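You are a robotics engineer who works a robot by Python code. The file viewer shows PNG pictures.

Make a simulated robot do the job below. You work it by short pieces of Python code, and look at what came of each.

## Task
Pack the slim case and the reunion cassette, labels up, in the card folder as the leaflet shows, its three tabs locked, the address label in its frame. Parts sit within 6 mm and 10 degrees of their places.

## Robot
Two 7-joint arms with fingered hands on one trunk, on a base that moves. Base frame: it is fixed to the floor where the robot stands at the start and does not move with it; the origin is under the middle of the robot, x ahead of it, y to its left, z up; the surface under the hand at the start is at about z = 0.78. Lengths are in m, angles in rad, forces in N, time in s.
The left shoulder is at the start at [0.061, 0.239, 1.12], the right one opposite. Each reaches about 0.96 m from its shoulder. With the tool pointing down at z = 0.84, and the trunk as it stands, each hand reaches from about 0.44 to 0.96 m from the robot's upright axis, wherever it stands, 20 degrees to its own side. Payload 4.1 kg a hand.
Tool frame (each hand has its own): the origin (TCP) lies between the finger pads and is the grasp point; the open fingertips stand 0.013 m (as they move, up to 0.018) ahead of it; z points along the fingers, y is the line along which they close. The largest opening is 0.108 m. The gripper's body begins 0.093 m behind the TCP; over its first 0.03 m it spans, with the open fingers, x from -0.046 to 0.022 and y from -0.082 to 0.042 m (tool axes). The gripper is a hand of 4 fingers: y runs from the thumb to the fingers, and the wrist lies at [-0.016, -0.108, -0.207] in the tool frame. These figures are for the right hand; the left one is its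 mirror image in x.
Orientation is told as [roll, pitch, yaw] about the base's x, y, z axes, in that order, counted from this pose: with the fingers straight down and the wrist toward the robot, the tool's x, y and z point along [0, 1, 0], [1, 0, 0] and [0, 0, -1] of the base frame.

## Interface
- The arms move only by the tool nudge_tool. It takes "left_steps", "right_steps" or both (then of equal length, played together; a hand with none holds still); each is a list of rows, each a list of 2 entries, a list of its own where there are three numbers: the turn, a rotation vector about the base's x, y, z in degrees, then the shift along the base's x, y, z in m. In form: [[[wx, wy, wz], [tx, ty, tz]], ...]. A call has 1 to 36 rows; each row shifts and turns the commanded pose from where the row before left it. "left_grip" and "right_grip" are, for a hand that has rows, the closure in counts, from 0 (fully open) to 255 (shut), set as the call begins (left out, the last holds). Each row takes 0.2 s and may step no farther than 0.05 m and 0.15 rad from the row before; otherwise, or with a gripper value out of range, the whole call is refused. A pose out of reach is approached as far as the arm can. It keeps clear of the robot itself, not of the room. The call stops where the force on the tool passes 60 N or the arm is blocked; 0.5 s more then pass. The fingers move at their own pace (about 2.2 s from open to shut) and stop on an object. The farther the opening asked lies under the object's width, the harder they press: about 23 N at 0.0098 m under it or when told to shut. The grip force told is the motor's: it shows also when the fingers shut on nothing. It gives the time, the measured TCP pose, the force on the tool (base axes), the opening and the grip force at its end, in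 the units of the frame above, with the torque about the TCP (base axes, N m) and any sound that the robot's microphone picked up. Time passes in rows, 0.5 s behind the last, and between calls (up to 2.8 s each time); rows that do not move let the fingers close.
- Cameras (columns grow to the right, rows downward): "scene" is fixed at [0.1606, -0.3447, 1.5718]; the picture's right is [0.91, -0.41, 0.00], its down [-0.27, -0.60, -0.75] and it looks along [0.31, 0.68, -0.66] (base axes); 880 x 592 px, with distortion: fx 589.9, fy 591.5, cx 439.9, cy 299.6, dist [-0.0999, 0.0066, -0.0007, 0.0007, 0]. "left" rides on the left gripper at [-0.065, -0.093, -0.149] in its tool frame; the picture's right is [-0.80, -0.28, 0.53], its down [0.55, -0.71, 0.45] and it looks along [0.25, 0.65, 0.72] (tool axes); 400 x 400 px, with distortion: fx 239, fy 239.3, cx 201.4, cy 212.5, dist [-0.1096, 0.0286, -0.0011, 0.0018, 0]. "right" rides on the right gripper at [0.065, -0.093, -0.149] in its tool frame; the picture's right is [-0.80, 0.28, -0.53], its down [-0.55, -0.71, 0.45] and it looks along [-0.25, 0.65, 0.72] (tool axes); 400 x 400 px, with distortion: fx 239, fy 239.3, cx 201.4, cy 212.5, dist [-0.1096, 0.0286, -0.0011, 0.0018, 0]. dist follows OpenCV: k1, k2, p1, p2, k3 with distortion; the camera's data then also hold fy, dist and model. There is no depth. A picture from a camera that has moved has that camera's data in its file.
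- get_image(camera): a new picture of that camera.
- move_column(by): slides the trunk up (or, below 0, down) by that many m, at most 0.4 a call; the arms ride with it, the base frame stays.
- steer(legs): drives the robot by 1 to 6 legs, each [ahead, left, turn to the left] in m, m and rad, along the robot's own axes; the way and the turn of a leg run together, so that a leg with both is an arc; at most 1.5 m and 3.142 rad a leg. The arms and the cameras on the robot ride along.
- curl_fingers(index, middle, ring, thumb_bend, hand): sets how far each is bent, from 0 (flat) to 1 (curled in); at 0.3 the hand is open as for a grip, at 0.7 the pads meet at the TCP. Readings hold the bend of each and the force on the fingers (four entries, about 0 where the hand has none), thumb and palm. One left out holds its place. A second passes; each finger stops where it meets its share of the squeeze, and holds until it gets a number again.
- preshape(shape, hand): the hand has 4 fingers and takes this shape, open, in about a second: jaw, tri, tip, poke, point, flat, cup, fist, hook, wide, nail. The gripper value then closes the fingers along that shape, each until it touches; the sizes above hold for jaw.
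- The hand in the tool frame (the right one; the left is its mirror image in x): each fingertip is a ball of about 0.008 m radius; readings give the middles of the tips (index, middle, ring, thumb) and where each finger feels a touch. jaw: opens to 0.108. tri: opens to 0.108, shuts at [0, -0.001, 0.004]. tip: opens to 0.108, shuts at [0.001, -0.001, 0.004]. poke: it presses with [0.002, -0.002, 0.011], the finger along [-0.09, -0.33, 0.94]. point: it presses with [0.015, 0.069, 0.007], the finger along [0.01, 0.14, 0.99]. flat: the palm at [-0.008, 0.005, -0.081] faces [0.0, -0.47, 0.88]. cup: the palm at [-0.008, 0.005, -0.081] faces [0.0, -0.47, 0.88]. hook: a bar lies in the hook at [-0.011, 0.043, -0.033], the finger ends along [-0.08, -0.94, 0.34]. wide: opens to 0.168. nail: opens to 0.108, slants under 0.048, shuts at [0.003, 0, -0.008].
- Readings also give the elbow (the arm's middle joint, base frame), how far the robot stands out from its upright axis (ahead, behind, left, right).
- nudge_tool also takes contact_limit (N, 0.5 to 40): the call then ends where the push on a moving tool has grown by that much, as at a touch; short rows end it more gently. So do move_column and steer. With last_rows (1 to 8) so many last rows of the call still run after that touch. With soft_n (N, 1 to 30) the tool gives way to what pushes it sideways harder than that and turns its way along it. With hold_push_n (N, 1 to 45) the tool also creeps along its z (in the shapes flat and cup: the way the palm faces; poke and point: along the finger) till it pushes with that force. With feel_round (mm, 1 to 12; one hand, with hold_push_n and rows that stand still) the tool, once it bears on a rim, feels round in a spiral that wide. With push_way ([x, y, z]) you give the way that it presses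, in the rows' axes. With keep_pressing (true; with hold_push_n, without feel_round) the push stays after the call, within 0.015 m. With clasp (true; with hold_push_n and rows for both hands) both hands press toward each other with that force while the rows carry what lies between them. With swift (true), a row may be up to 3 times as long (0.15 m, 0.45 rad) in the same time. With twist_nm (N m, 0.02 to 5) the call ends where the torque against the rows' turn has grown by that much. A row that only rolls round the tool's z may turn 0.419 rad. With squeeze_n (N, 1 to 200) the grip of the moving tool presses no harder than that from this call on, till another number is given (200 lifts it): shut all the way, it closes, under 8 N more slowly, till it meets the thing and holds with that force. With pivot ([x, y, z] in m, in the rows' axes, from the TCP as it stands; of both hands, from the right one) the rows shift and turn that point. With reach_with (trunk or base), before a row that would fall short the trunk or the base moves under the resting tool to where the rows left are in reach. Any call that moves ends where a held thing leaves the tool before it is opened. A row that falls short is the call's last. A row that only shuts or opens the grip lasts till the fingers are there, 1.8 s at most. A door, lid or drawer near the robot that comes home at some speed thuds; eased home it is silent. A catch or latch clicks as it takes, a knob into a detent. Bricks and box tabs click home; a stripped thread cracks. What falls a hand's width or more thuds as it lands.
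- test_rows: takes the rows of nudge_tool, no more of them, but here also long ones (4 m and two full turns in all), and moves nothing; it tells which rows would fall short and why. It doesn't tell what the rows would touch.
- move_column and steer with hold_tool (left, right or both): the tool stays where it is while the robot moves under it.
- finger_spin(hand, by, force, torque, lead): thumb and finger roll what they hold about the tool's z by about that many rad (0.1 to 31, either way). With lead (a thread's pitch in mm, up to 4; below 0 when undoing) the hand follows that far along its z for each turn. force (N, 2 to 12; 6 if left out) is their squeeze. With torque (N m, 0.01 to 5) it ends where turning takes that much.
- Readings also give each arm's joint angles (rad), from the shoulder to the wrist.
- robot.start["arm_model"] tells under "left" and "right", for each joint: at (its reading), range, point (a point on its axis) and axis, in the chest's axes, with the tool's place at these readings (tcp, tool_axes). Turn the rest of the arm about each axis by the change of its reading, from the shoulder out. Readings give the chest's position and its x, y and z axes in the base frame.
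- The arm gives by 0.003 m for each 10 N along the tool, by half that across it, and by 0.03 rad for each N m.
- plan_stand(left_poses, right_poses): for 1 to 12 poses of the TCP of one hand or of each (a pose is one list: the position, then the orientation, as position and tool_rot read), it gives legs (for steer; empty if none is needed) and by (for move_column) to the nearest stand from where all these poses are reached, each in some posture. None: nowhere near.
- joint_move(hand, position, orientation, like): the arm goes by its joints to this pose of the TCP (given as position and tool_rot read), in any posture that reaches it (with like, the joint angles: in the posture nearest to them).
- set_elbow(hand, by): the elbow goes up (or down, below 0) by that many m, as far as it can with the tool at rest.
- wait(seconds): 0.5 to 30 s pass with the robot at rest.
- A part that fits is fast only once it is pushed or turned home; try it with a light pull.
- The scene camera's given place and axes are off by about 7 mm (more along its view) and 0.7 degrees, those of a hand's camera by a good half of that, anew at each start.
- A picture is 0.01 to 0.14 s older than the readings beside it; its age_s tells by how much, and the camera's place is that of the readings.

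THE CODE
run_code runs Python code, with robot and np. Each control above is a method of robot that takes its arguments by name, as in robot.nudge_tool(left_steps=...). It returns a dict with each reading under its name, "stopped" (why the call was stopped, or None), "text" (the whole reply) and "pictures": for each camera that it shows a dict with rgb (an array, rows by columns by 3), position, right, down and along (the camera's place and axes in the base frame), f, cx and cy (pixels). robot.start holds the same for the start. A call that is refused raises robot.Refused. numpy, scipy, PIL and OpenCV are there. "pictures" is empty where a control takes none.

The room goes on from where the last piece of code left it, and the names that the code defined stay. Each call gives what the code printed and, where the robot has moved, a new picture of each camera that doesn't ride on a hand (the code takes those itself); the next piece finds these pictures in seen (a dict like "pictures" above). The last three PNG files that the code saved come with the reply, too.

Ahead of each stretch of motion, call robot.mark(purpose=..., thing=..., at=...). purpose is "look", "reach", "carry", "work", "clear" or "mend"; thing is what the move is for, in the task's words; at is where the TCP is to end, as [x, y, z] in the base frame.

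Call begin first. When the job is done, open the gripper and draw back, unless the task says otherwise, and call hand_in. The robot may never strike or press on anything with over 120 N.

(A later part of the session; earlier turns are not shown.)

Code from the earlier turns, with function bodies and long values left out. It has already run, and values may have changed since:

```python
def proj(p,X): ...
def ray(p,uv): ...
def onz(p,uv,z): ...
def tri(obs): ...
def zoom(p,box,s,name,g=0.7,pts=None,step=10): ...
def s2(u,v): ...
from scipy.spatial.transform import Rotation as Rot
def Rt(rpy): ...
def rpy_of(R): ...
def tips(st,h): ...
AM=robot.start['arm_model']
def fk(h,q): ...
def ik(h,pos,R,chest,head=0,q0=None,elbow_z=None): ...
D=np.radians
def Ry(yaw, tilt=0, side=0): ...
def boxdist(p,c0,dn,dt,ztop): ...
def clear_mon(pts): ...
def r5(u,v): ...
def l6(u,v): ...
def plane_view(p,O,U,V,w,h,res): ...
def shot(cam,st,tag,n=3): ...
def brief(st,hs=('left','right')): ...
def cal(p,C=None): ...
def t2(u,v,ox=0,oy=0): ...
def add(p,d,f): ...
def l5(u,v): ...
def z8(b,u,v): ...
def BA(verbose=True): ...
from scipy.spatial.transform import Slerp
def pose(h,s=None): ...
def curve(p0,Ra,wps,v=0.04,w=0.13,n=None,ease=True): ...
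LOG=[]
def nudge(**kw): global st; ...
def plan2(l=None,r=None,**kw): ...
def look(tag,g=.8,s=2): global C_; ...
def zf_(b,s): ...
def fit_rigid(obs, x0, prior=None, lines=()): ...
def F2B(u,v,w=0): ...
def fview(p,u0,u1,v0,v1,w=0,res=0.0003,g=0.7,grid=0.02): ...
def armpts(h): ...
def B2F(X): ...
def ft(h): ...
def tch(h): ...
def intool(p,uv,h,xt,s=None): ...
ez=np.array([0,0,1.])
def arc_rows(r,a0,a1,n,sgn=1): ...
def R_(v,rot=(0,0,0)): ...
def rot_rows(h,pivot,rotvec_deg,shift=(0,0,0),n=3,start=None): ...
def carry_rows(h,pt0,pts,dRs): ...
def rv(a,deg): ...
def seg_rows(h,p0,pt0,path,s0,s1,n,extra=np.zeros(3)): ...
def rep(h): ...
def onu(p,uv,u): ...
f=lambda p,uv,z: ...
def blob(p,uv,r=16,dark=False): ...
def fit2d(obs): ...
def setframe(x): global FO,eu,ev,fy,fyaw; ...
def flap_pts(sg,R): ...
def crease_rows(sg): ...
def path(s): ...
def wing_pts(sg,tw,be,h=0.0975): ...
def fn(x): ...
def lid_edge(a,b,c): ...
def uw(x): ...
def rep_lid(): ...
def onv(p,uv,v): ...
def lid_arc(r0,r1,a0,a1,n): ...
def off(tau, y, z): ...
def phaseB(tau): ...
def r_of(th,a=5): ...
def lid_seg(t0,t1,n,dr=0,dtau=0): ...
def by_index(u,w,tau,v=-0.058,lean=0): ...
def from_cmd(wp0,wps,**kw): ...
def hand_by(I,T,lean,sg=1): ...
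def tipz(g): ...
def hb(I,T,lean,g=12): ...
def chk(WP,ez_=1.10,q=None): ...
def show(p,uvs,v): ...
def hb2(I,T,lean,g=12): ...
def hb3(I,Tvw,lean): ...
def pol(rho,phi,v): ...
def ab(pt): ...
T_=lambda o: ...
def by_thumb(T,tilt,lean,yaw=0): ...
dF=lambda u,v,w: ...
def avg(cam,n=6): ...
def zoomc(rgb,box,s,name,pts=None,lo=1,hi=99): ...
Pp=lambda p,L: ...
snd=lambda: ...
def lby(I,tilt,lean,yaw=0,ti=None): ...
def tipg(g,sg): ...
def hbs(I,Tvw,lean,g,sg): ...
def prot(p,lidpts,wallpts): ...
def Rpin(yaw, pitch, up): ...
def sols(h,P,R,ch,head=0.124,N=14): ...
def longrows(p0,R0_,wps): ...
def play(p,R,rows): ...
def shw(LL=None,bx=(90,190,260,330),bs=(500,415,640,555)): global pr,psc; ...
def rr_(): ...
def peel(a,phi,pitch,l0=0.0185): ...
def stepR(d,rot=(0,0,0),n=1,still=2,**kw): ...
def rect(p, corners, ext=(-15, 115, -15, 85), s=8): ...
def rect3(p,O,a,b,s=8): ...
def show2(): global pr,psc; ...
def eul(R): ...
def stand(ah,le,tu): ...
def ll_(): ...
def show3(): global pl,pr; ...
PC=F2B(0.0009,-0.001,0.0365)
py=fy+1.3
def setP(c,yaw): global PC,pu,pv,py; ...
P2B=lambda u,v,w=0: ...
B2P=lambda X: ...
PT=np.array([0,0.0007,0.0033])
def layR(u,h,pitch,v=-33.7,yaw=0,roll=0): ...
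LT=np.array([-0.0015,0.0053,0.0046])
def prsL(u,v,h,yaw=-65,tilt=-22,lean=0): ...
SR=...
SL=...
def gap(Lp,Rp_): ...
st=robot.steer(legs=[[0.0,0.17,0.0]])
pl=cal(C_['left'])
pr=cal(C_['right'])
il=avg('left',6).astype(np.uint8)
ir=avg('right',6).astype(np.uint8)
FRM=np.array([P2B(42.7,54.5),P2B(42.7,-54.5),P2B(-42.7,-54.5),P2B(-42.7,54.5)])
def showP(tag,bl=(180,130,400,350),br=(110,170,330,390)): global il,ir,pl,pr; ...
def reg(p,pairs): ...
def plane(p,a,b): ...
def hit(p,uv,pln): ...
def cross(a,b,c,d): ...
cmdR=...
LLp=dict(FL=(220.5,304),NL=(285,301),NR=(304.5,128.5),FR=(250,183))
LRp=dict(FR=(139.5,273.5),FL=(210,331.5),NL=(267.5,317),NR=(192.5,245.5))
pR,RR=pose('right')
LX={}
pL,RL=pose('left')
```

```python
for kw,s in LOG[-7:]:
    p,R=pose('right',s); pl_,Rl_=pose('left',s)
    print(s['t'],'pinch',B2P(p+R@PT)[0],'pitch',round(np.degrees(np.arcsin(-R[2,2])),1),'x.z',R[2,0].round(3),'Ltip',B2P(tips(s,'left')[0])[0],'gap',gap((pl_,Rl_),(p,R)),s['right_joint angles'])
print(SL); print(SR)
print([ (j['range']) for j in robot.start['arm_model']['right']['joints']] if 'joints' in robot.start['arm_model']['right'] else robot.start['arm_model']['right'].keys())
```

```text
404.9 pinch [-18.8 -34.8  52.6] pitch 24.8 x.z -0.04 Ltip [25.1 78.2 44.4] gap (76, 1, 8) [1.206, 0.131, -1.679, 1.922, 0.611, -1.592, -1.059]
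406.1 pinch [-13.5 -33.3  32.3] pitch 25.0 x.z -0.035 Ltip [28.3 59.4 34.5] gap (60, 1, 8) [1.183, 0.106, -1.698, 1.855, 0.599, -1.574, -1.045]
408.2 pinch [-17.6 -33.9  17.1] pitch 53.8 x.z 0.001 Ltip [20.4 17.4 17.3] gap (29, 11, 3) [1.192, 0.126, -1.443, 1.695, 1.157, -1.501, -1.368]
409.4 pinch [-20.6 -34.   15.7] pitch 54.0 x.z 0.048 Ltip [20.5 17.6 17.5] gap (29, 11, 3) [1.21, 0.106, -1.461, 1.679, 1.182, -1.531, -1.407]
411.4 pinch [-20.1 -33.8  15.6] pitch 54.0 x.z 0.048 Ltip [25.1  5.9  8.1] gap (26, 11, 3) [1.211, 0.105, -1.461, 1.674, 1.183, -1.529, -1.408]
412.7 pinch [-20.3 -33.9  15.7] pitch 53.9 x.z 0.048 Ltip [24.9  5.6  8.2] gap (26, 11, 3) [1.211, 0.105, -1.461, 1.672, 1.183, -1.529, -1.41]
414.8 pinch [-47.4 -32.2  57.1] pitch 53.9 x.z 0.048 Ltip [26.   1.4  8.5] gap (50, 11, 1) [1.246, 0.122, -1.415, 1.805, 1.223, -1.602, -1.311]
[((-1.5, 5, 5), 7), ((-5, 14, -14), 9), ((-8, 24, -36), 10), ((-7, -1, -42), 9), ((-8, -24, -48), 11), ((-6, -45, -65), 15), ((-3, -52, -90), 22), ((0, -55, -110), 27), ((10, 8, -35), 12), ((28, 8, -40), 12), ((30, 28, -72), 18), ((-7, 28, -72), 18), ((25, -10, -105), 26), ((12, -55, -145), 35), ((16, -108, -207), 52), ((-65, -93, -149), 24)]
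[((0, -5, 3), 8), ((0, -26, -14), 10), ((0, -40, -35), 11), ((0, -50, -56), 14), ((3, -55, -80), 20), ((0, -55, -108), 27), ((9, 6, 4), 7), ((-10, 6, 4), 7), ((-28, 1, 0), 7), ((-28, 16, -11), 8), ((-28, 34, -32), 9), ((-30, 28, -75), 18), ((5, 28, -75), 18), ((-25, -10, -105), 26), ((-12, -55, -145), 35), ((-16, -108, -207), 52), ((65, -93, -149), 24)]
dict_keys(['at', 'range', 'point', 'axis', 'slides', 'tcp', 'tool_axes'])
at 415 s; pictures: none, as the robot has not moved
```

```python
PC_old=PC.copy()
setP(P2B(-5,-5,0),py)
FRM=np.array([P2B(42.7,54.5),P2B(42.7,-54.5),P2B(-42.7,-54.5),P2B(-42.7,54.5)])
ch=np.array(st['chest position'])
def layR2(u,h,pitch,v=-33.7,yaw=0,roll=0,sk=0):
    R=rv(pu,roll).as_matrix()@Rpin(py+yaw,pitch,False)@Rot.from_euler('y',-D(sk)).as_matrix(); return P2B(u,v,h)-R@PT,R
# skew check: label's long direction in tool frame
dl=(LX['FR']-LX['NR'])@RR; print('label dir',dl/np.linalg.norm(dl))
p,R=layR2(-16,48,25,sk=10); dd=np.array([dl[0],0,dl[2]]); dd/=np.linalg.norm(dd); print('in P',(R@dd)@np.c_[pu,pv,ez])
Rh=layR2(-16,46,25,sk=10); Rf=layR2(-20,16,54,sk=10)
for O in [(-65,-12,10),(-65,-30,0),(-65,-30,8),(-50,-30,0),(-80,-30,0),(-80,-30,8),(-65,-25,5)]:
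    for nm,Lp,Rp in [('hover',prsL(22,30,38,*O),Rh),('press',prsL(2,4,0,*O),Rf)]:
        q,e1,e2,pts=ik('left',*Lp,ch,0.123,q0=st['left_joint angles'],elbow_z=1.14)
        print(O,nm,'gap',gap(Lp,Rp),'q',q.round(2),round(e1,4),'mon',round(clear_mon(pts),3))
print(robot.test_rows(right_steps=longrows(*cmdR,[Rh,Rf]))['text'])
print(np.array(AM['right']['range']).round(2))
```

```text
label dir [ 0.18633447 -0.16958627  0.96773962]
in P [ 0.9061963  -0.01568459 -0.42256628]
(-65, -12, 10) hover gap (43, 1, 8) q [ 0.58  1.18 -0.94  2.07  1.46 -0.66 -0.22] 0.0 mon 0.144
(-65, -12, 10) press gap (14, 2, 1) q [ 0.65  1.16 -1.18  2.08  1.27 -0.5  -0.06] 0.0 mon 0.142
(-65, -30, 0) hover gap (42, 1, 8) q [ 0.42  1.24 -0.88  2.06  1.99 -0.24 -0.96] 0.0 mon 0.117
(-65, -30, 0) press gap (10, 1, 8) q [ 0.51  1.21 -1.11  2.07  1.99 -0.09 -1.  ] 0.0 mon 0.12
(-65, -30, 8) hover gap (44, 1, 8) q [ 0.46  1.23 -0.88  2.03  1.96 -0.34 -0.8 ] 0.0 mon 0.119
(-65, -30, 8) press gap (13, 1, 8) q [ 0.55  1.21 -1.11  2.04  1.93 -0.18 -0.8 ] 0.0 mon 0.121
(-50, -30, 0) hover gap (41, 1, 8) q [ 0.2   1.14 -0.9   1.96 -0.33 -0.02  1.21] 0.0001 mon 0.132
(-50, -30, 0) press gap (10, 1, 8) q [ 0.15  1.04 -0.91  1.9  -0.58 -0.02  1.36] 0.0002 mon 0.151
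(-80, -30, 0) hover gap (43, 1, 8) q [ 0.54  1.19 -0.88  1.85  2.39 -0.62 -1.4 ] 0.0 mon 0.118
(-80, -30, 0) press gap (11, 1, 8) q [ 0.61  1.16 -1.07  1.84  2.51 -0.5  -1.55] 0.0 mon 0.117
(-80, -30, 8) hover gap (45, 0, 8) q [ 0.58  1.17 -0.9   1.79  2.4  -0.7  -1.27] 0.0 mon 0.119
(-80, -30, 8) press gap (13, 1, 8) q [ 0.65  1.14 -1.09  1.79  2.5  -0.57 -1.41] 0.0 mon 0.12
(-65, -25, 5) hover gap (43, 1, 8) q [ 0.47  1.23 -0.92  2.08  1.66 -0.34 -0.55] 0.0 mon 0.127
(-65, -25, 5) press gap (12, 1, 8) q [ 0.57  1.21 -1.23  2.08  1.29 -0.13 -0.24] 0.0 mon 0.127
every row is in reach
right fingertips at the last pose, as now bent (base frame): [[0.355, 0.504, 0.827], [0.351, 0.521, 0.83], [0.348, 0.538, 0.838], [0.369, 0.513, 0.842]]
[[-1.15  2.97]
 [-0.4   2.57]
 [-2.57  2.57]
 [ 0.03  2.51]
 [-2.86  2.86]
 [-2.01  2.01]
 [-3.    3.  ]]
at 415 s; pictures: scene
```

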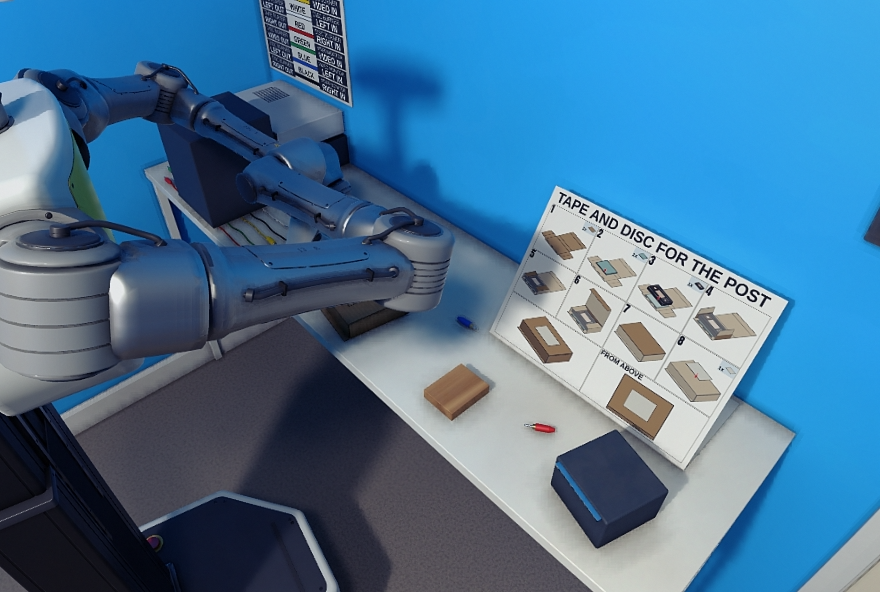

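```python
LO=(-76,-28,8)
Lh=prsL(24,32,34,*LO)
pL,RL=pose('left')
for s in np.linspace(0,1,5):
    Rm=Slerp([0,1],Rot.from_matrix([RL,Lh[1]]))([s]).as_matrix()[0]
    q,e1,e2,pts=ik('left',pL+(Lh[0]-pL)*s,Rm,ch,0.123,q0=st['left_joint angles'] if s==0 else q,elbow_z=1.14); print(q.round(2),round(clear_mon(pts),3))
robot.mark(purpose="mend",thing="address label",at=cmdR[0].tolist())
nudge(right_steps=[R_([0,0,0])]*3,left_steps=[R_([0,0,0.005]),R_([0,0,0.006]),R_([0,0.001,0.007])],right_grip=255,squeeze_n=9)
rr_(); ll_()
if st['right_finger forces'][4]>3:
    robot.mark(purpose="mend",thing="address label",at=Rh[0].tolist())
    Rm=layR2(-34,56,36,v=-31,sk=7)
    n=8
    rr=curve(*cmdR,[Rm,Rh],n=n); ll=curve(*pose('left'),[Lh],n=6)+[R_([0,0,0])]*2
    print([gap(a,b)[0] for a,b in zip(play(*pose('left'),ll),play(*cmdR,rr))])
    nudge(right_steps=rr,left_steps=ll); cmdR=Rh; cmdL=Lh
    rr_(); ll_(); print(st['left_joint angles'],clear_mon(armpts('left')))
showP('z3',bl=(150,100,400,380),br=(90,170,330,400))
```

```text
[ 0.7   1.13 -1.16  2.    1.4  -0.51 -0.18] 0.143
[ 0.65  1.15 -1.09  1.99  1.6  -0.49 -0.41] 0.139
[ 0.61  1.17 -1.01  1.96  1.83 -0.51 -0.66] 0.131
[ 0.58  1.18 -0.94  1.91  2.06 -0.55 -0.91] 0.125
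[ 0.56  1.18 -0.89  1.86  2.27 -0.61 -1.13] 0.12
415.9 None [0.3369, 0.5172, 0.8795] ff [0.6, 0.9, 0.0, 0.1, 1.4, 0.0] F None [0.2, 0.4, 0.8] tips [[0.009, 0.01, 0.0045], [-0.0099, 0.0067, 0.0026], [-0.028, 0.0063, -0.0002], [0.0023, -0.0061, 0.0021]] touch [[0.0107, 0.0036, 0.0032], [-0.0076, 0.0013, 0.003], None, [-0.0002, 0.0017, 0.0028]] []
L [0.403, 0.5695, 0.8434] tip [0.4    0.5688 0.8407] F None [-0.1, 0.4, -0.8] [0.0, 0.1, 0.0, 0.1, 0.0, 0.1] None
at 416 s; pictures: scene, hands.png, zl.png, zr.png
```

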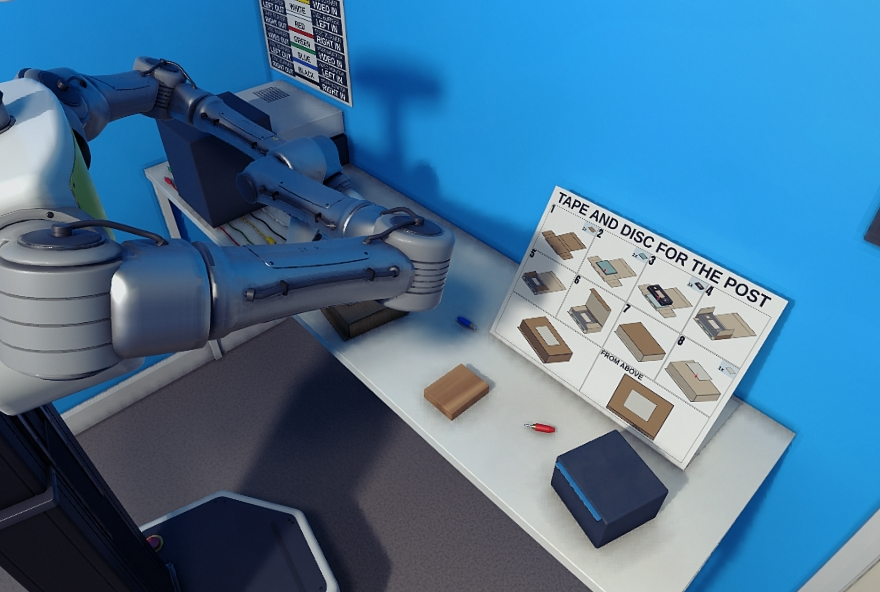

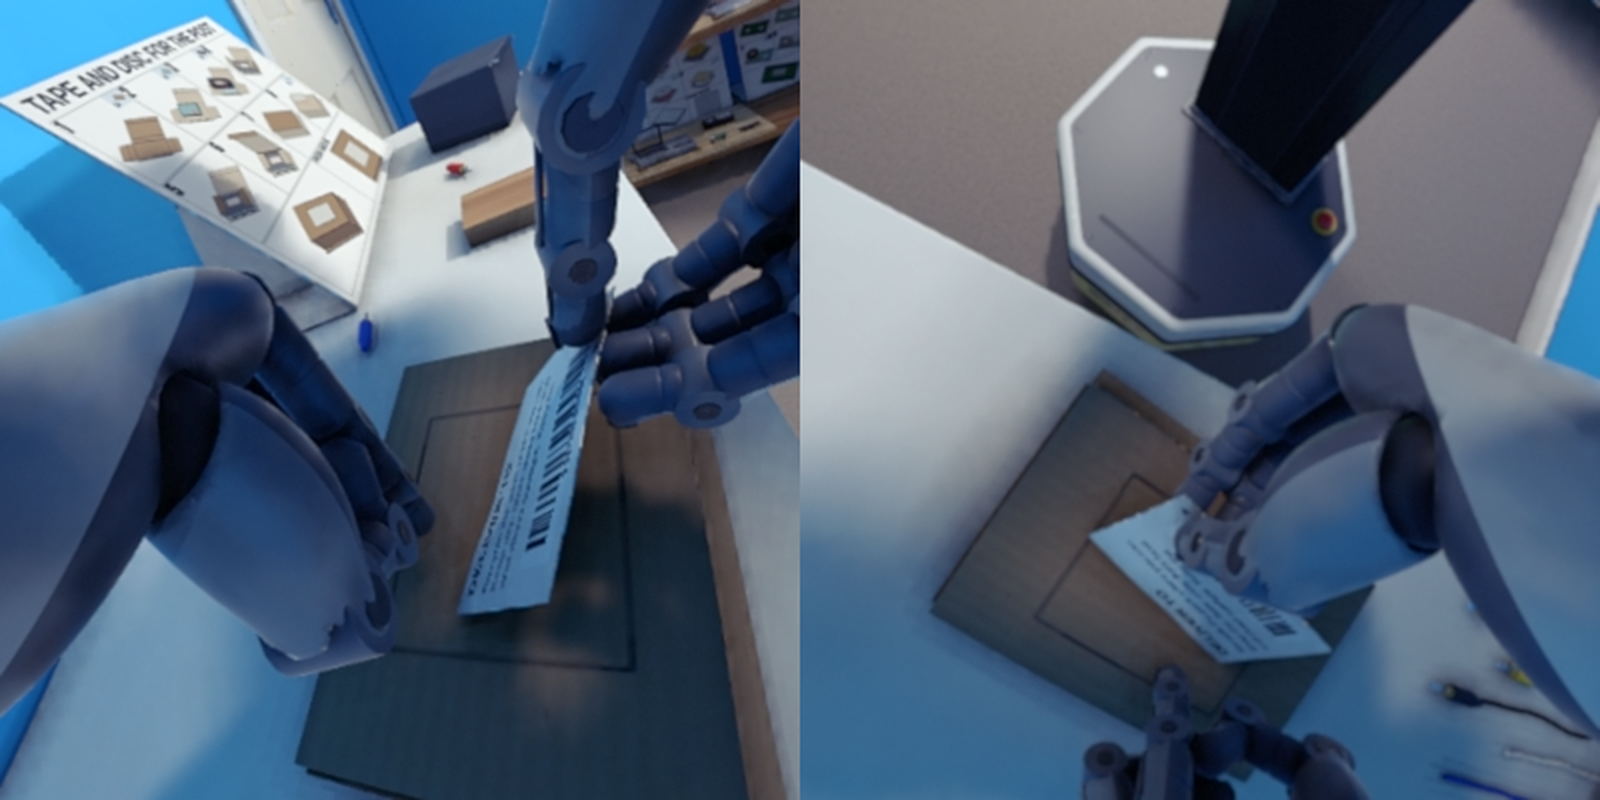

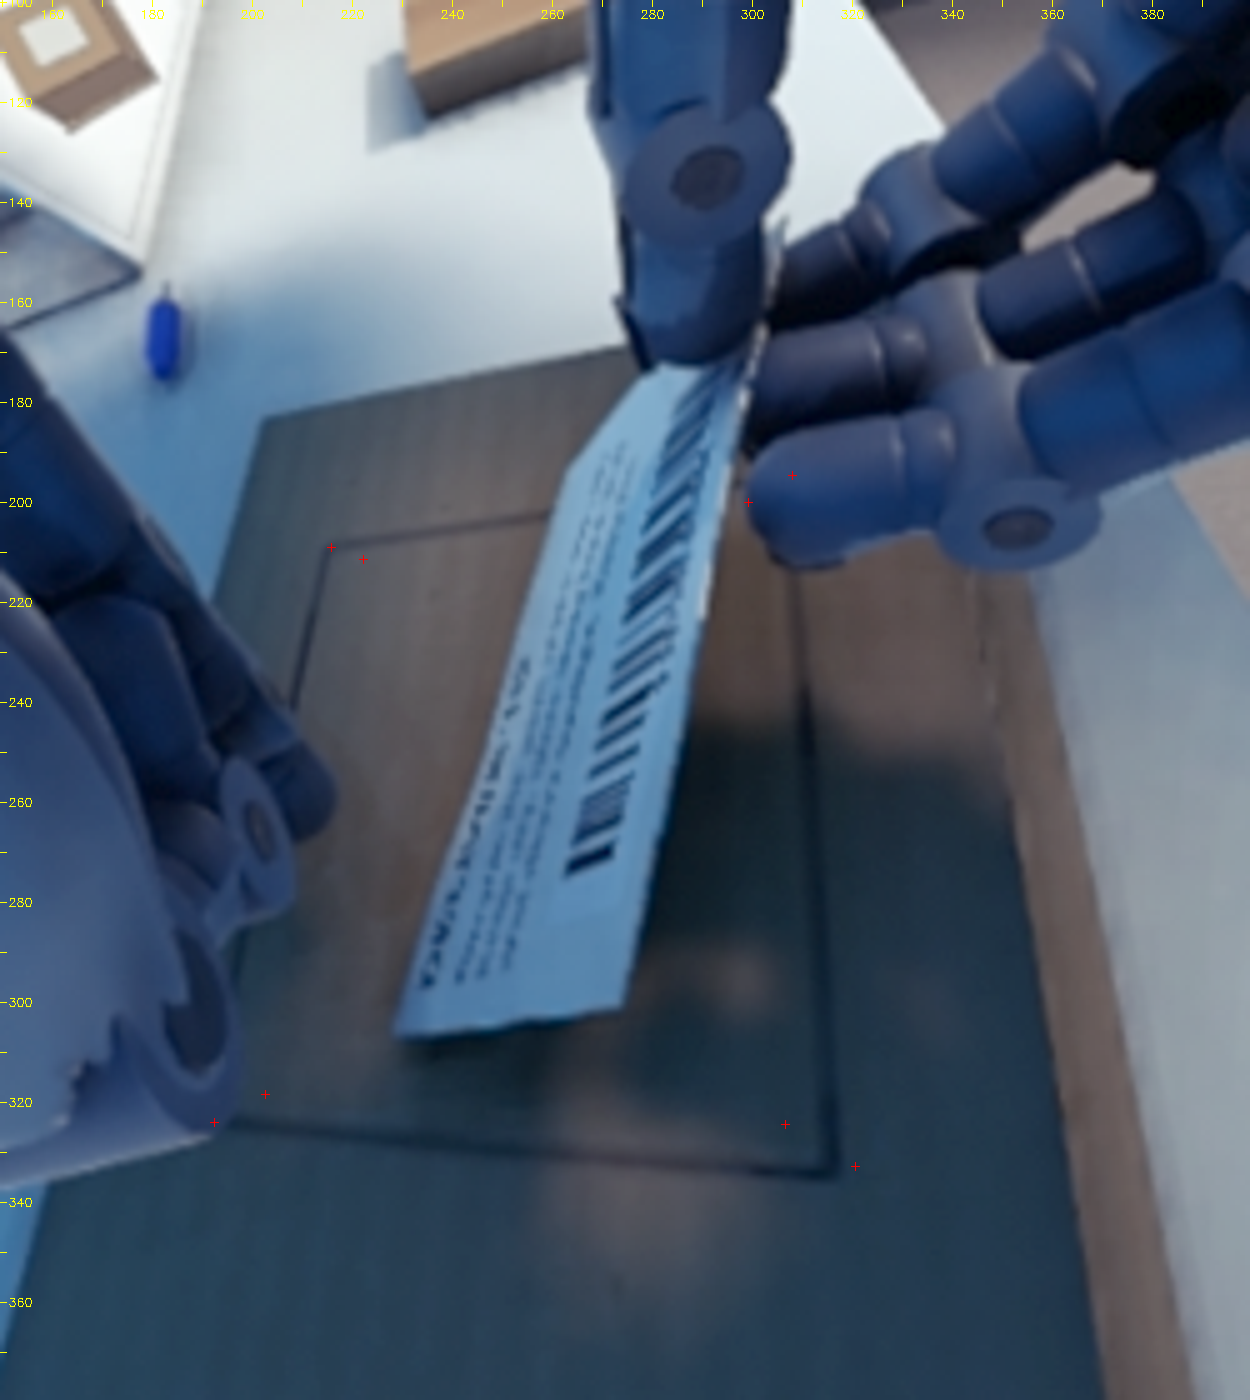

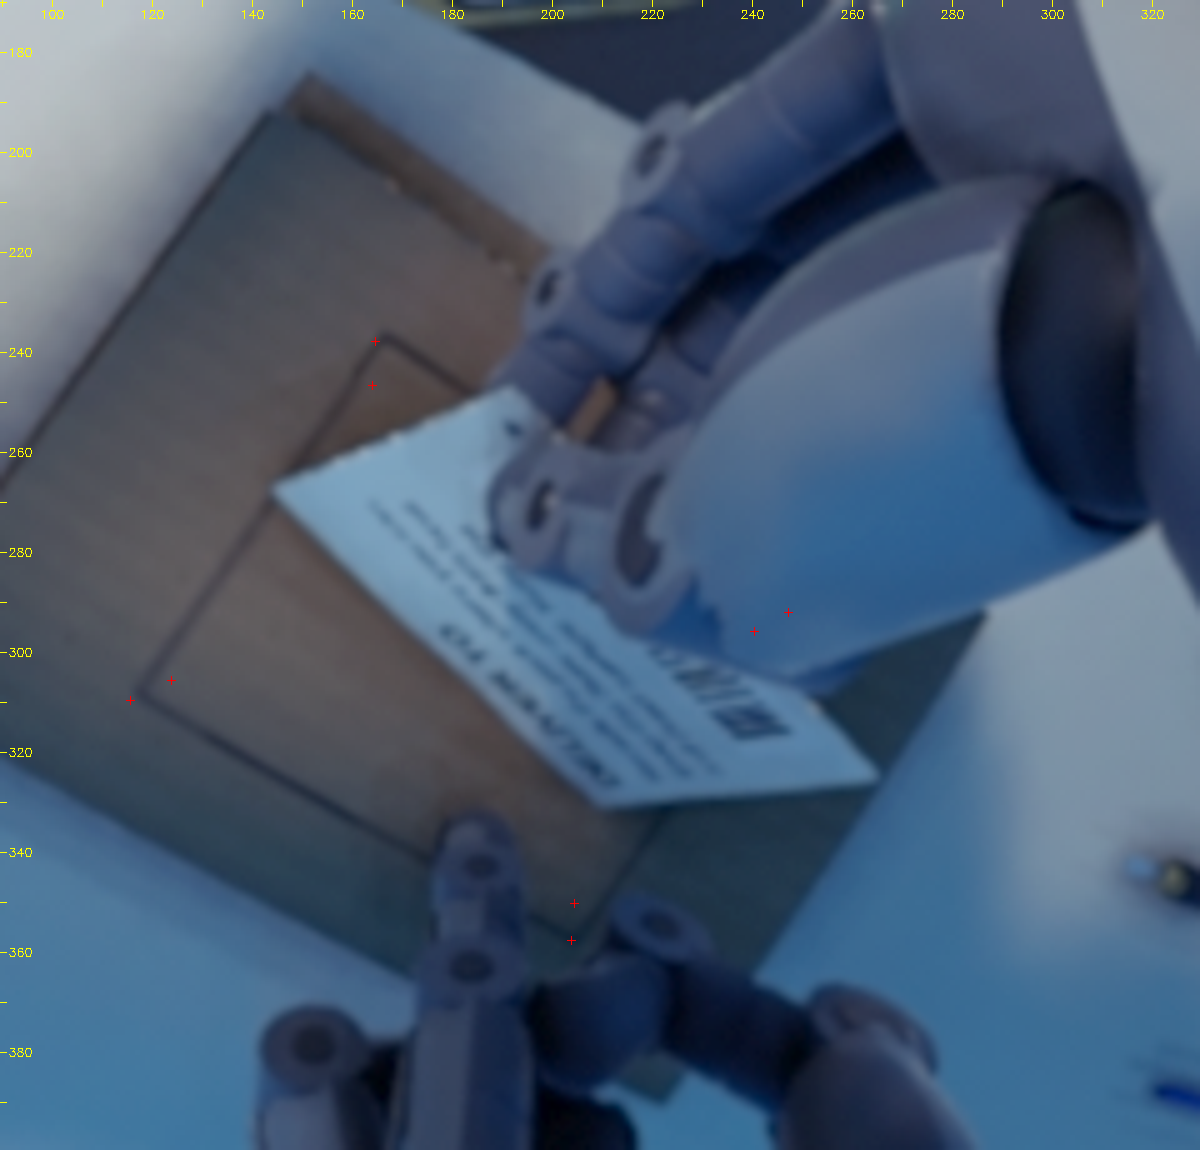

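```python
robot.mark(purpose="mend",thing="address label",at=Rh[0].tolist())
Rm=layR2(-34,57,36,v=-31,sk=7)
rr=[R_([0,0,0])]+curve(*cmdR,[Rm,Rh],n=7); ll=curve(*pose('left'),[Lh],n=6)+[R_([0,0,0])]*2
print([gap(a,b)[0] for a,b in zip(play(*pose('left'),ll),play(*cmdR,rr))], max(np.linalg.norm(r[0]) for r in rr))
nudge(right_steps=rr,left_steps=ll,right_grip=255,squeeze_n=13); cmdR=Rh; cmdL=Lh
rr_(); ll_(); print(st['left_joint angles'],clear_mon(armpts('left')))
showP('z4',bl=(150,100,400,380),br=(70,150,330,400))
```

```text
[50, 54, 58, 58, 56, 53, 48, 46] 5.410717141010351
418.0 None [0.3629, 0.5138, 0.8673] ff [4.9, 4.5, 0.0, 0.0, 9.3, 0.1] F None [0.3, 1.1, -0.3] tips [[0.0084, 0.0093, 0.0043], [-0.0091, 0.0059, 0.0041], [-0.0288, 0.0039, -0.0001], [0.0011, -0.0043, 0.0028]] touch [[0.0086, 0.0045, 0.0029], [-0.008, 0.0011, 0.0024], None, [0.001, 0.0016, 0.0029]] []
L [0.3923, 0.5942, 0.8635] tip [0.39   0.5913 0.8609] F None [0.7, -0.9, -0.6] [0.0, 0.0, 0.1, 0.0, 0.0, 0.1] None
[0.501, 1.164, -0.81, 1.89, 2.164, -0.639, -1.045] 0.11376124574324363
at 418 s; pictures: scene, hands.png, zl.png, zr.png
```

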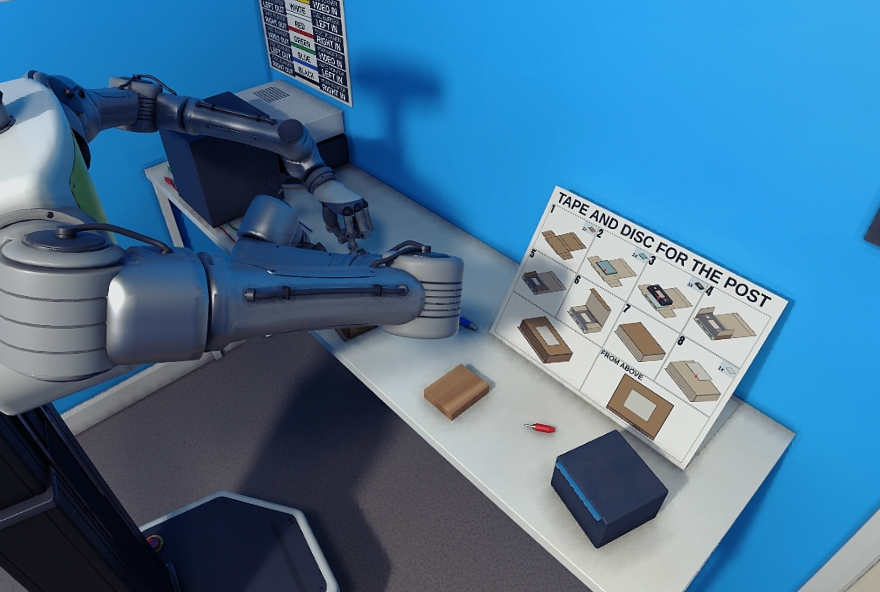

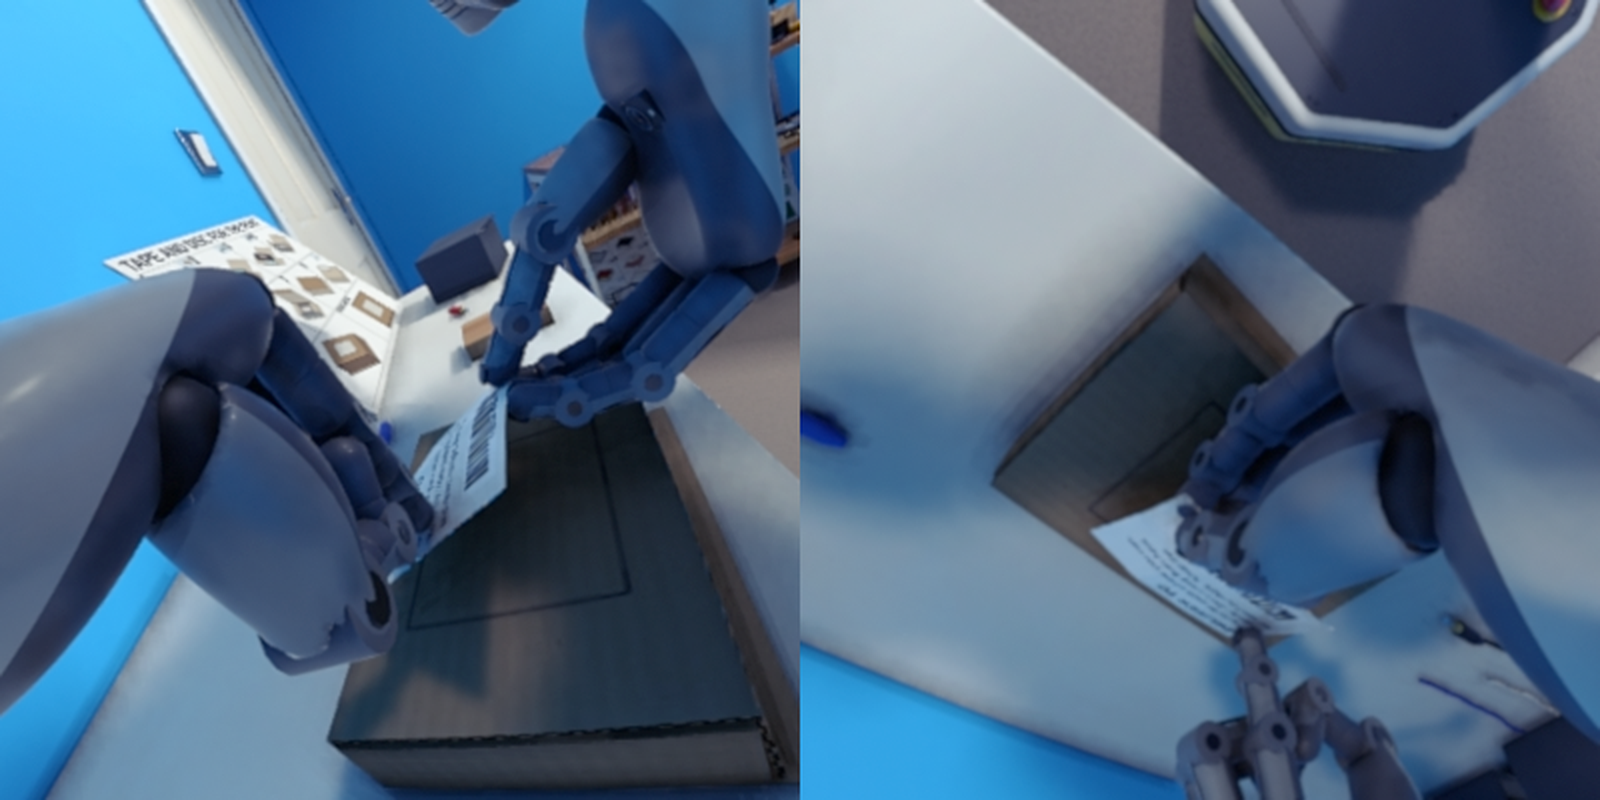

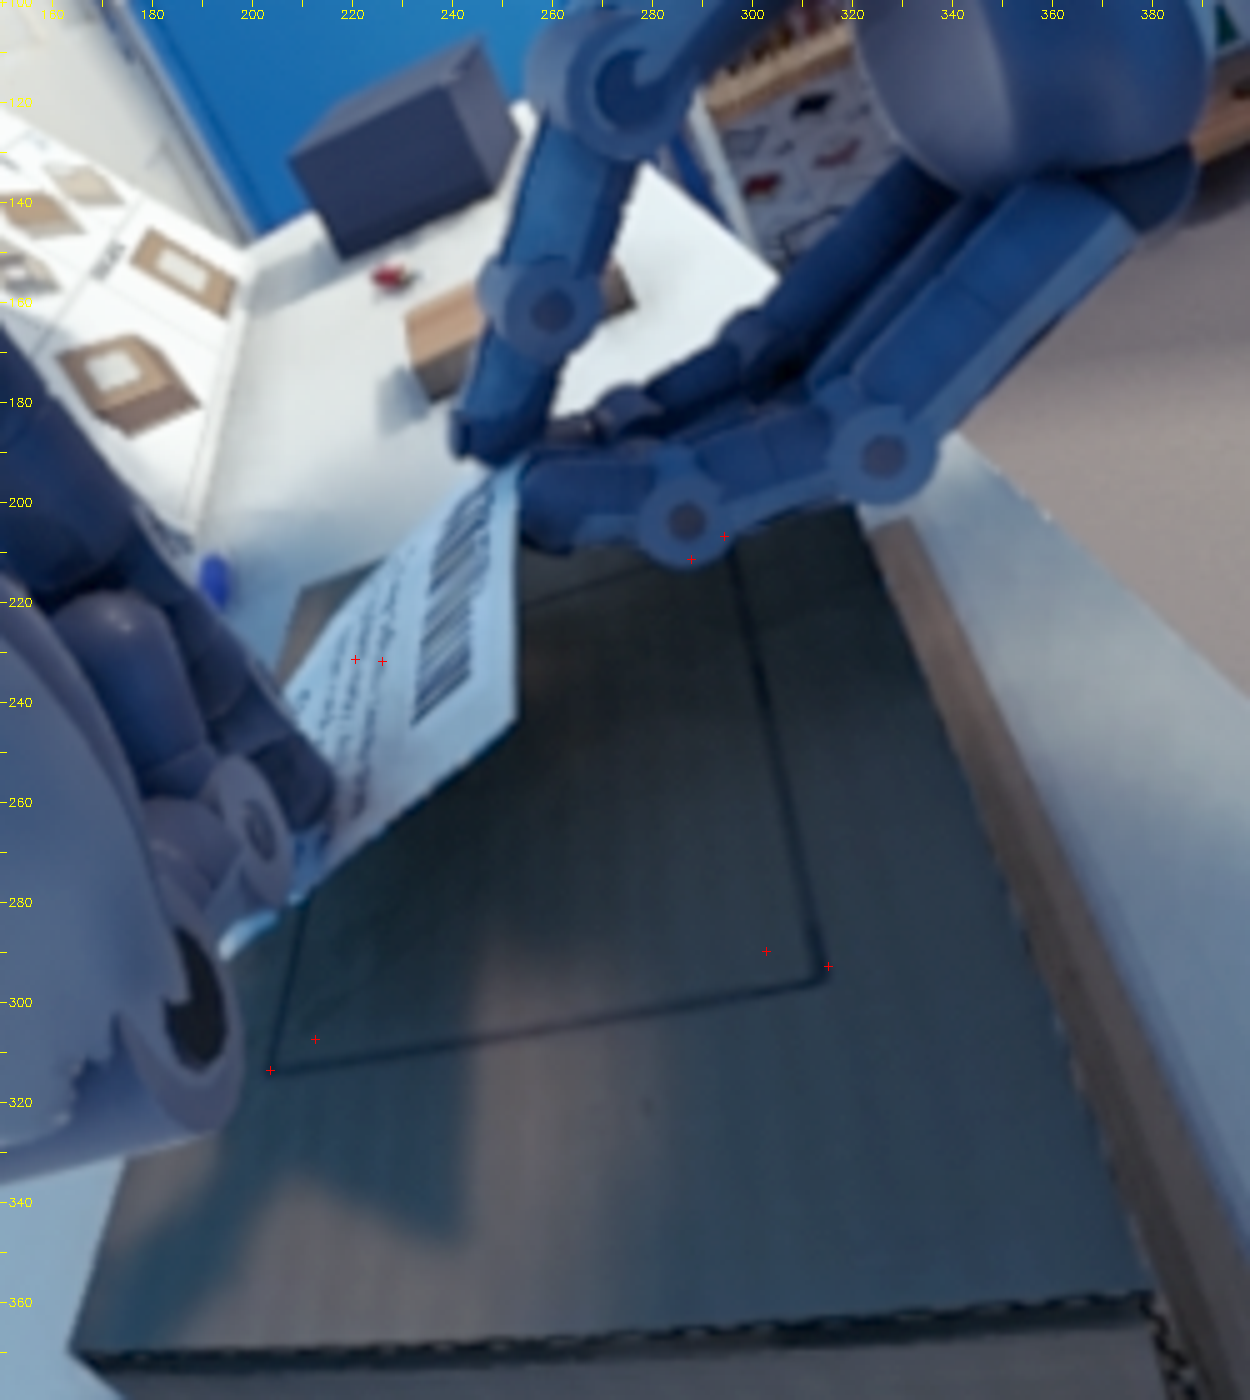

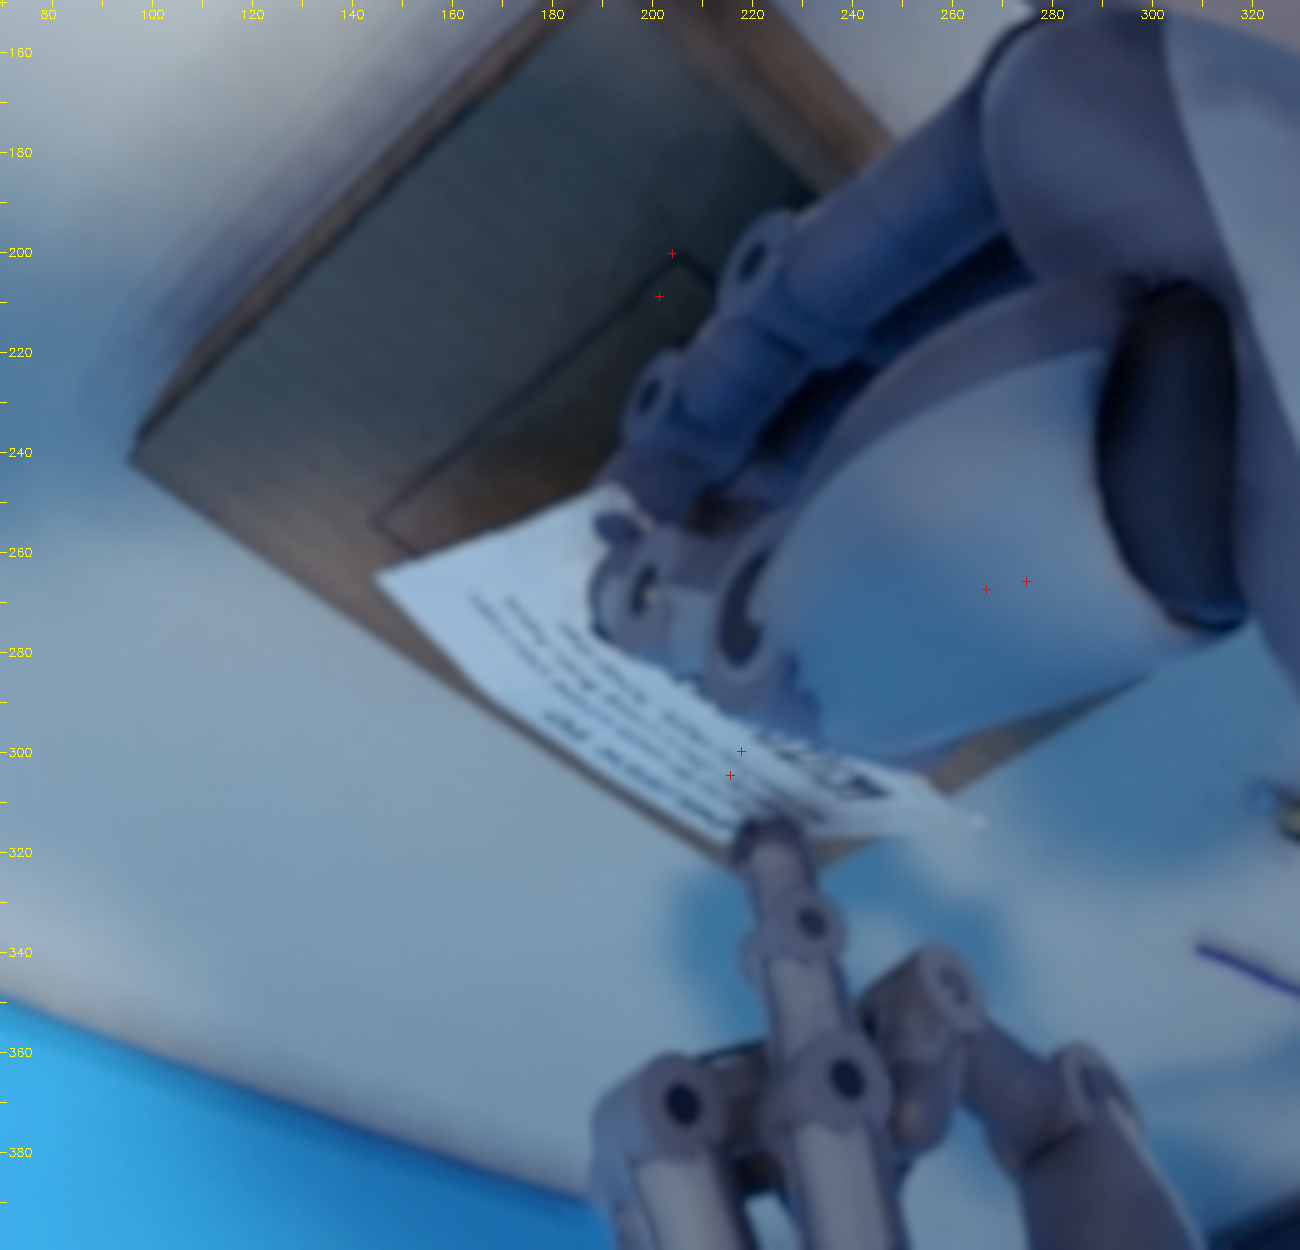

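```python
pR,RR=pose('right')
X,e=tri([(pl,(253,243)),(pr,(267,314))]); print('NL',B2P(X),e,((X-pR)@RR*1000).round(1)); NL=X
def along_ray(p,uv,C,d):
    r=ray(p,uv)[0]; o=p['position']-C; b=r@o; disc=b*b-(o@o-d*d)
    if disc<0: return [p['position']+r*(-b)]
    return [p['position']+r*(-b+s*np.sqrt(disc)) for s in (-1,1)]
NRs=along_ray(pr,(191.5,246),NL,0.0995)
for X in NRs: print('NR',B2P(X),((X-pR)@RR*1000).round(1))
r=ray(pr,(191.5,246))[0]; o=(pr['position']-pR)@RR; rt=r@RR; t=(0.0055-o[1])/rt[1]; NR=pr['position']+r*t; print('NR y',B2P(NR),((NR-pR)@RR*1000).round(1),np.linalg.norm(NR-NL))
for X in along_ray(pr,(144,264.5),NR,0.0703): print('FR',B2P(X),((X-pR)@RR*1000).round(1),proj(pl,X))
for X in along_ray(pl,(193,291),NL,0.0703): print('FL',B2P(X),((X-pR)@RR*1000).round(1),proj(pr,X))
print('frame',B2P(onz(pl,[(203.5,314.5),(314.5,295.5)],.8195)),B2P(onz(pr,[(143.7,254.2),(205.5,200.5)],.8195)))
print(B2P(tips(st,'left')[0]),B2P(tips(st,'right')), B2P(pR+RR@PT))
zoom(il,(170,170,280,310),8,'zl.png',g=0.8)
zoom(ir,(130,230,290,340),7,'zr.png',g=1.0)
```

```text
NL [[-19.7  50.1  50.5]] [array([0.1, 0. ]), array([-0. ,  0.1])] [-84.   -2.1  11.8]
NR [[-22.1 -48.9  41.6]] [13.9  7.3 -3.1]
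NR [[  9. -19. -15.]] [-7.  45.2 53.4]
NR y [[-23.6 -50.4  44.2]] [14.9  5.5 -5.8] 0.10075776303612559
FR [[-31.6 -89.2 102.3]] [ 48.  -43.5 -43.8] [[244.30781684 111.49102529]]
FR [[ 40.4 -51.4  15.2]] [27.7  4.6 63.3] [[215.94841915 222.2076982 ]]
FL [[-12.  111.4  84. ]] [-145.6  -35.9   14.9] [[306.42102778 375.30653039]]
FL [[43.2 47.  19.2]] [-69.2  -0.5  80.5] [[212.04230022 315.71653943]]
frame [[ 42.6  55.4   0. ]
 [-41.9  56.5   0. ]] [[ 42.4 -53.7   0. ]
 [-43.4 -53.4   0. ]]
[[22.1 36.7 41.4]] [[-17.2 -42.3  37. ]
 [-18.6 -25.   41.4]
 [-24.5  -6.3  46.3]
 [-13.8 -35.3  50.4]] [[-15.7 -34.1  45.8]]
at 418 s; pictures: zl.png, zr.png
```

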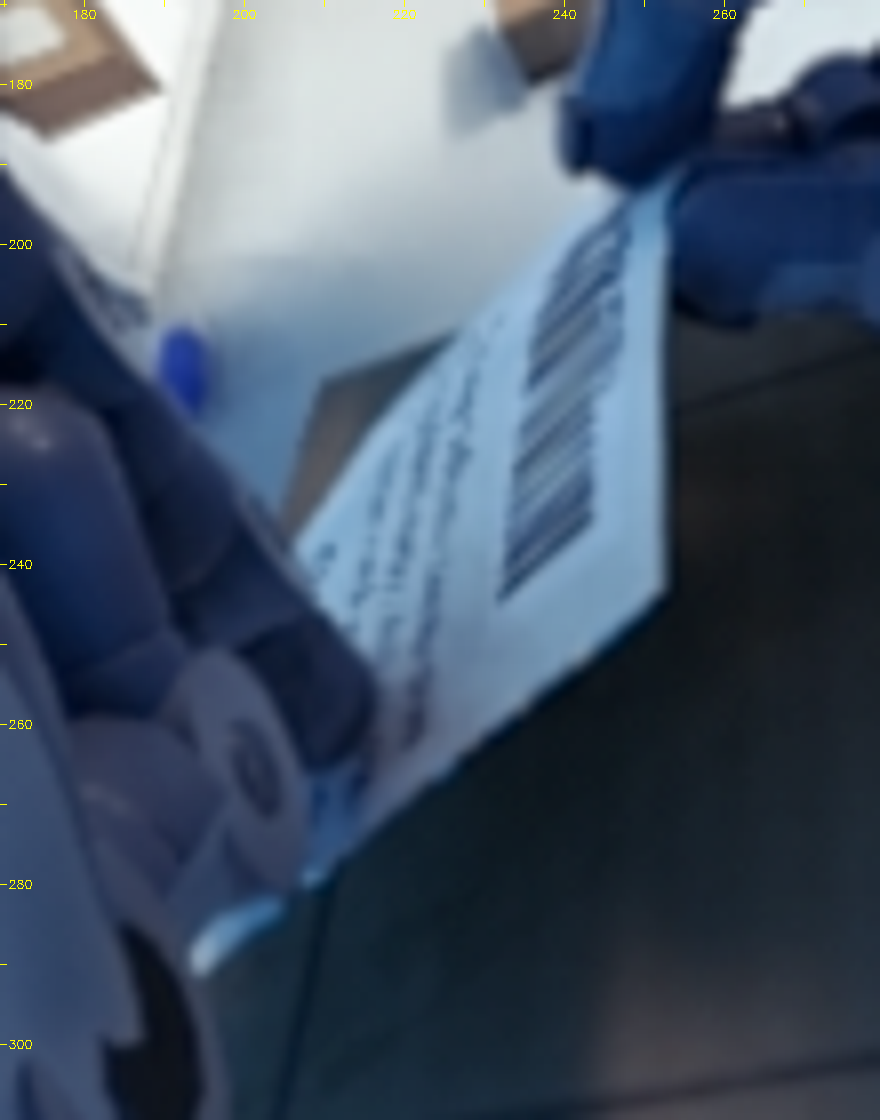

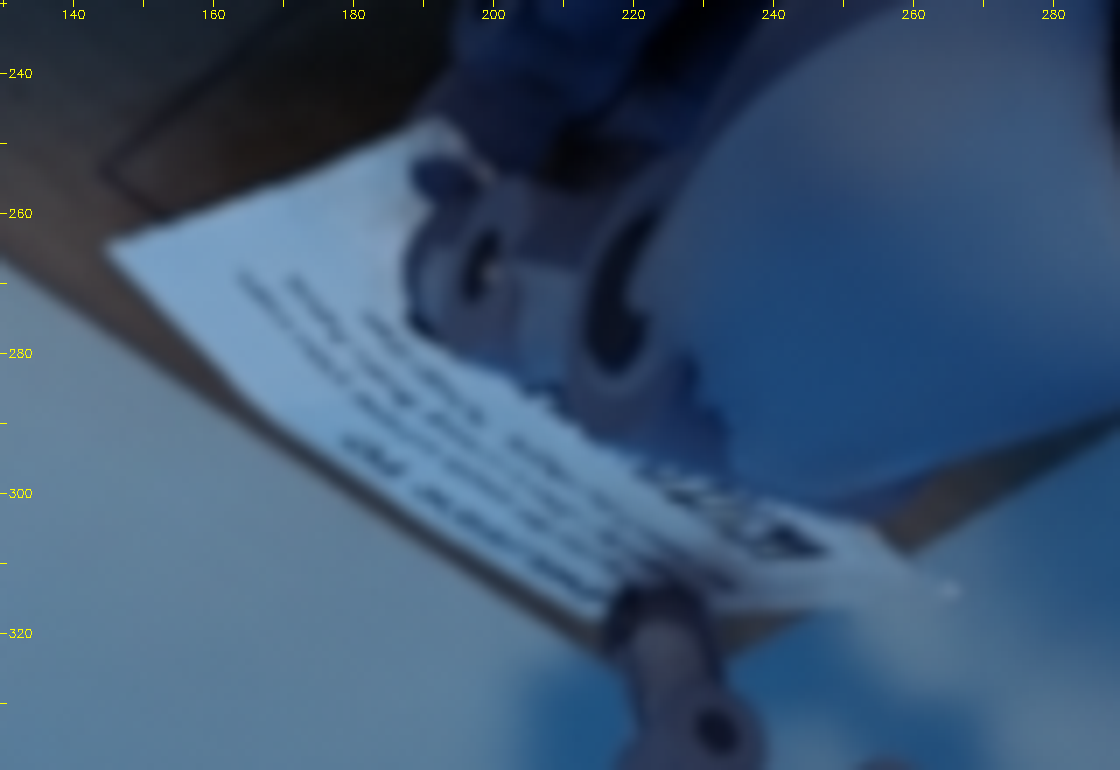

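```python
setP(P2B(0,1.2,0),py-0.2)
FRM=np.array([P2B(42.7,54.5),P2B(42.7,-54.5),P2B(-42.7,-54.5),P2B(-42.7,54.5)])
zl_=np.array([np.sin(D(11.3)),0,np.cos(D(11.3))]); xl_=np.array([np.cos(D(11.3)),0.14,-np.sin(D(11.3))]); xl_/=np.linalg.norm(xl_)
RLAB=np.c_[xl_,np.cross(zl_,xl_),zl_]; PT2=np.array([0,0.0025,0.0033])
def layR3(u,h,pitch,v=-33.5,yaw=0,roll=0):
    R=rv(pu,roll).as_matrix()@Rpin(py+yaw,pitch,False)@RLAB.T; return P2B(u,v,h)-R@PT2,R
Ra=layR3(-19,31,26); Rf=layR3(-21.5,17,54)
tt=np.array(st['right_fingertips'])
for P in (Ra,Rf): print(B2P(P[0]+tt@P[1].T)); print('  spheres min h',min((B2P(P[0]+P[1]@np.array(c)/1000)[0][2]-r,i) for i,(c,r) in enumerate(SR)))
La=prsL(18,26,28,*LO); Lf=prsL(7,8,11,*LO)
rr=curve(*cmdR,[Ra,Rf],n=10); ll=curve(*cmdL,[La,Lf],n=10)
print([gap(a,b)[0] for a,b in zip(play(*cmdL,ll),play(*cmdR,rr))], max(np.linalg.norm(r[0]) for r in rr), gap(prsL(3,6,0,*LO),Rf))
print(np.array([B2P(p+R@PT2)[0] for p,R in play(*cmdR,rr)]).T)
print(robot.test_rows(right_steps=rr,left_steps=ll)['text'])
```

```text
[[-19.1 -42.4  24.8]
 [-21.9 -25.   27.3]
 [-29.4  -6.4  30.3]
 [-16.2 -33.7  37.3]]
  spheres min h (np.float64(9.0), 10)
[[-24.5 -42.4  11.6]
 [-25.8 -25.   15.1]
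 [-31.   -6.4  21.2]
 [-16.1 -33.7  21.3]]
  spheres min h (np.float64(6.699999999999999), 6)
[46, 44, 42, 39, 36, 33, 30, 27, 25, 25] 4.118420145984933 (18, 1, 8)
[[-17.5 -18.8 -19.3 -19.7 -20.1 -20.4 -20.8 -21.1 -21.4 -21.5]
 [-34.4 -33.6 -33.5 -33.5 -33.4 -33.4 -33.4 -33.5 -33.5 -33.5]
 [ 39.9  32.8  28.9  25.7  22.9  20.5  18.7  17.5  17.1  17. ]]
every row is in reach
left fingertips at the last pose, as now bent (base frame): [[0.377, 0.566, 0.837], [0.383, 0.598, 0.882], [0.396, 0.612, 0.886], [0.369, 0.588, 0.879]]
right fingertips at the last pose, as now bent (base frame): [[0.358, 0.505, 0.831], [0.354, 0.522, 0.834], [0.346, 0.539, 0.84], [0.365, 0.514, 0.841]]
at 418 s; pictures: scene
```

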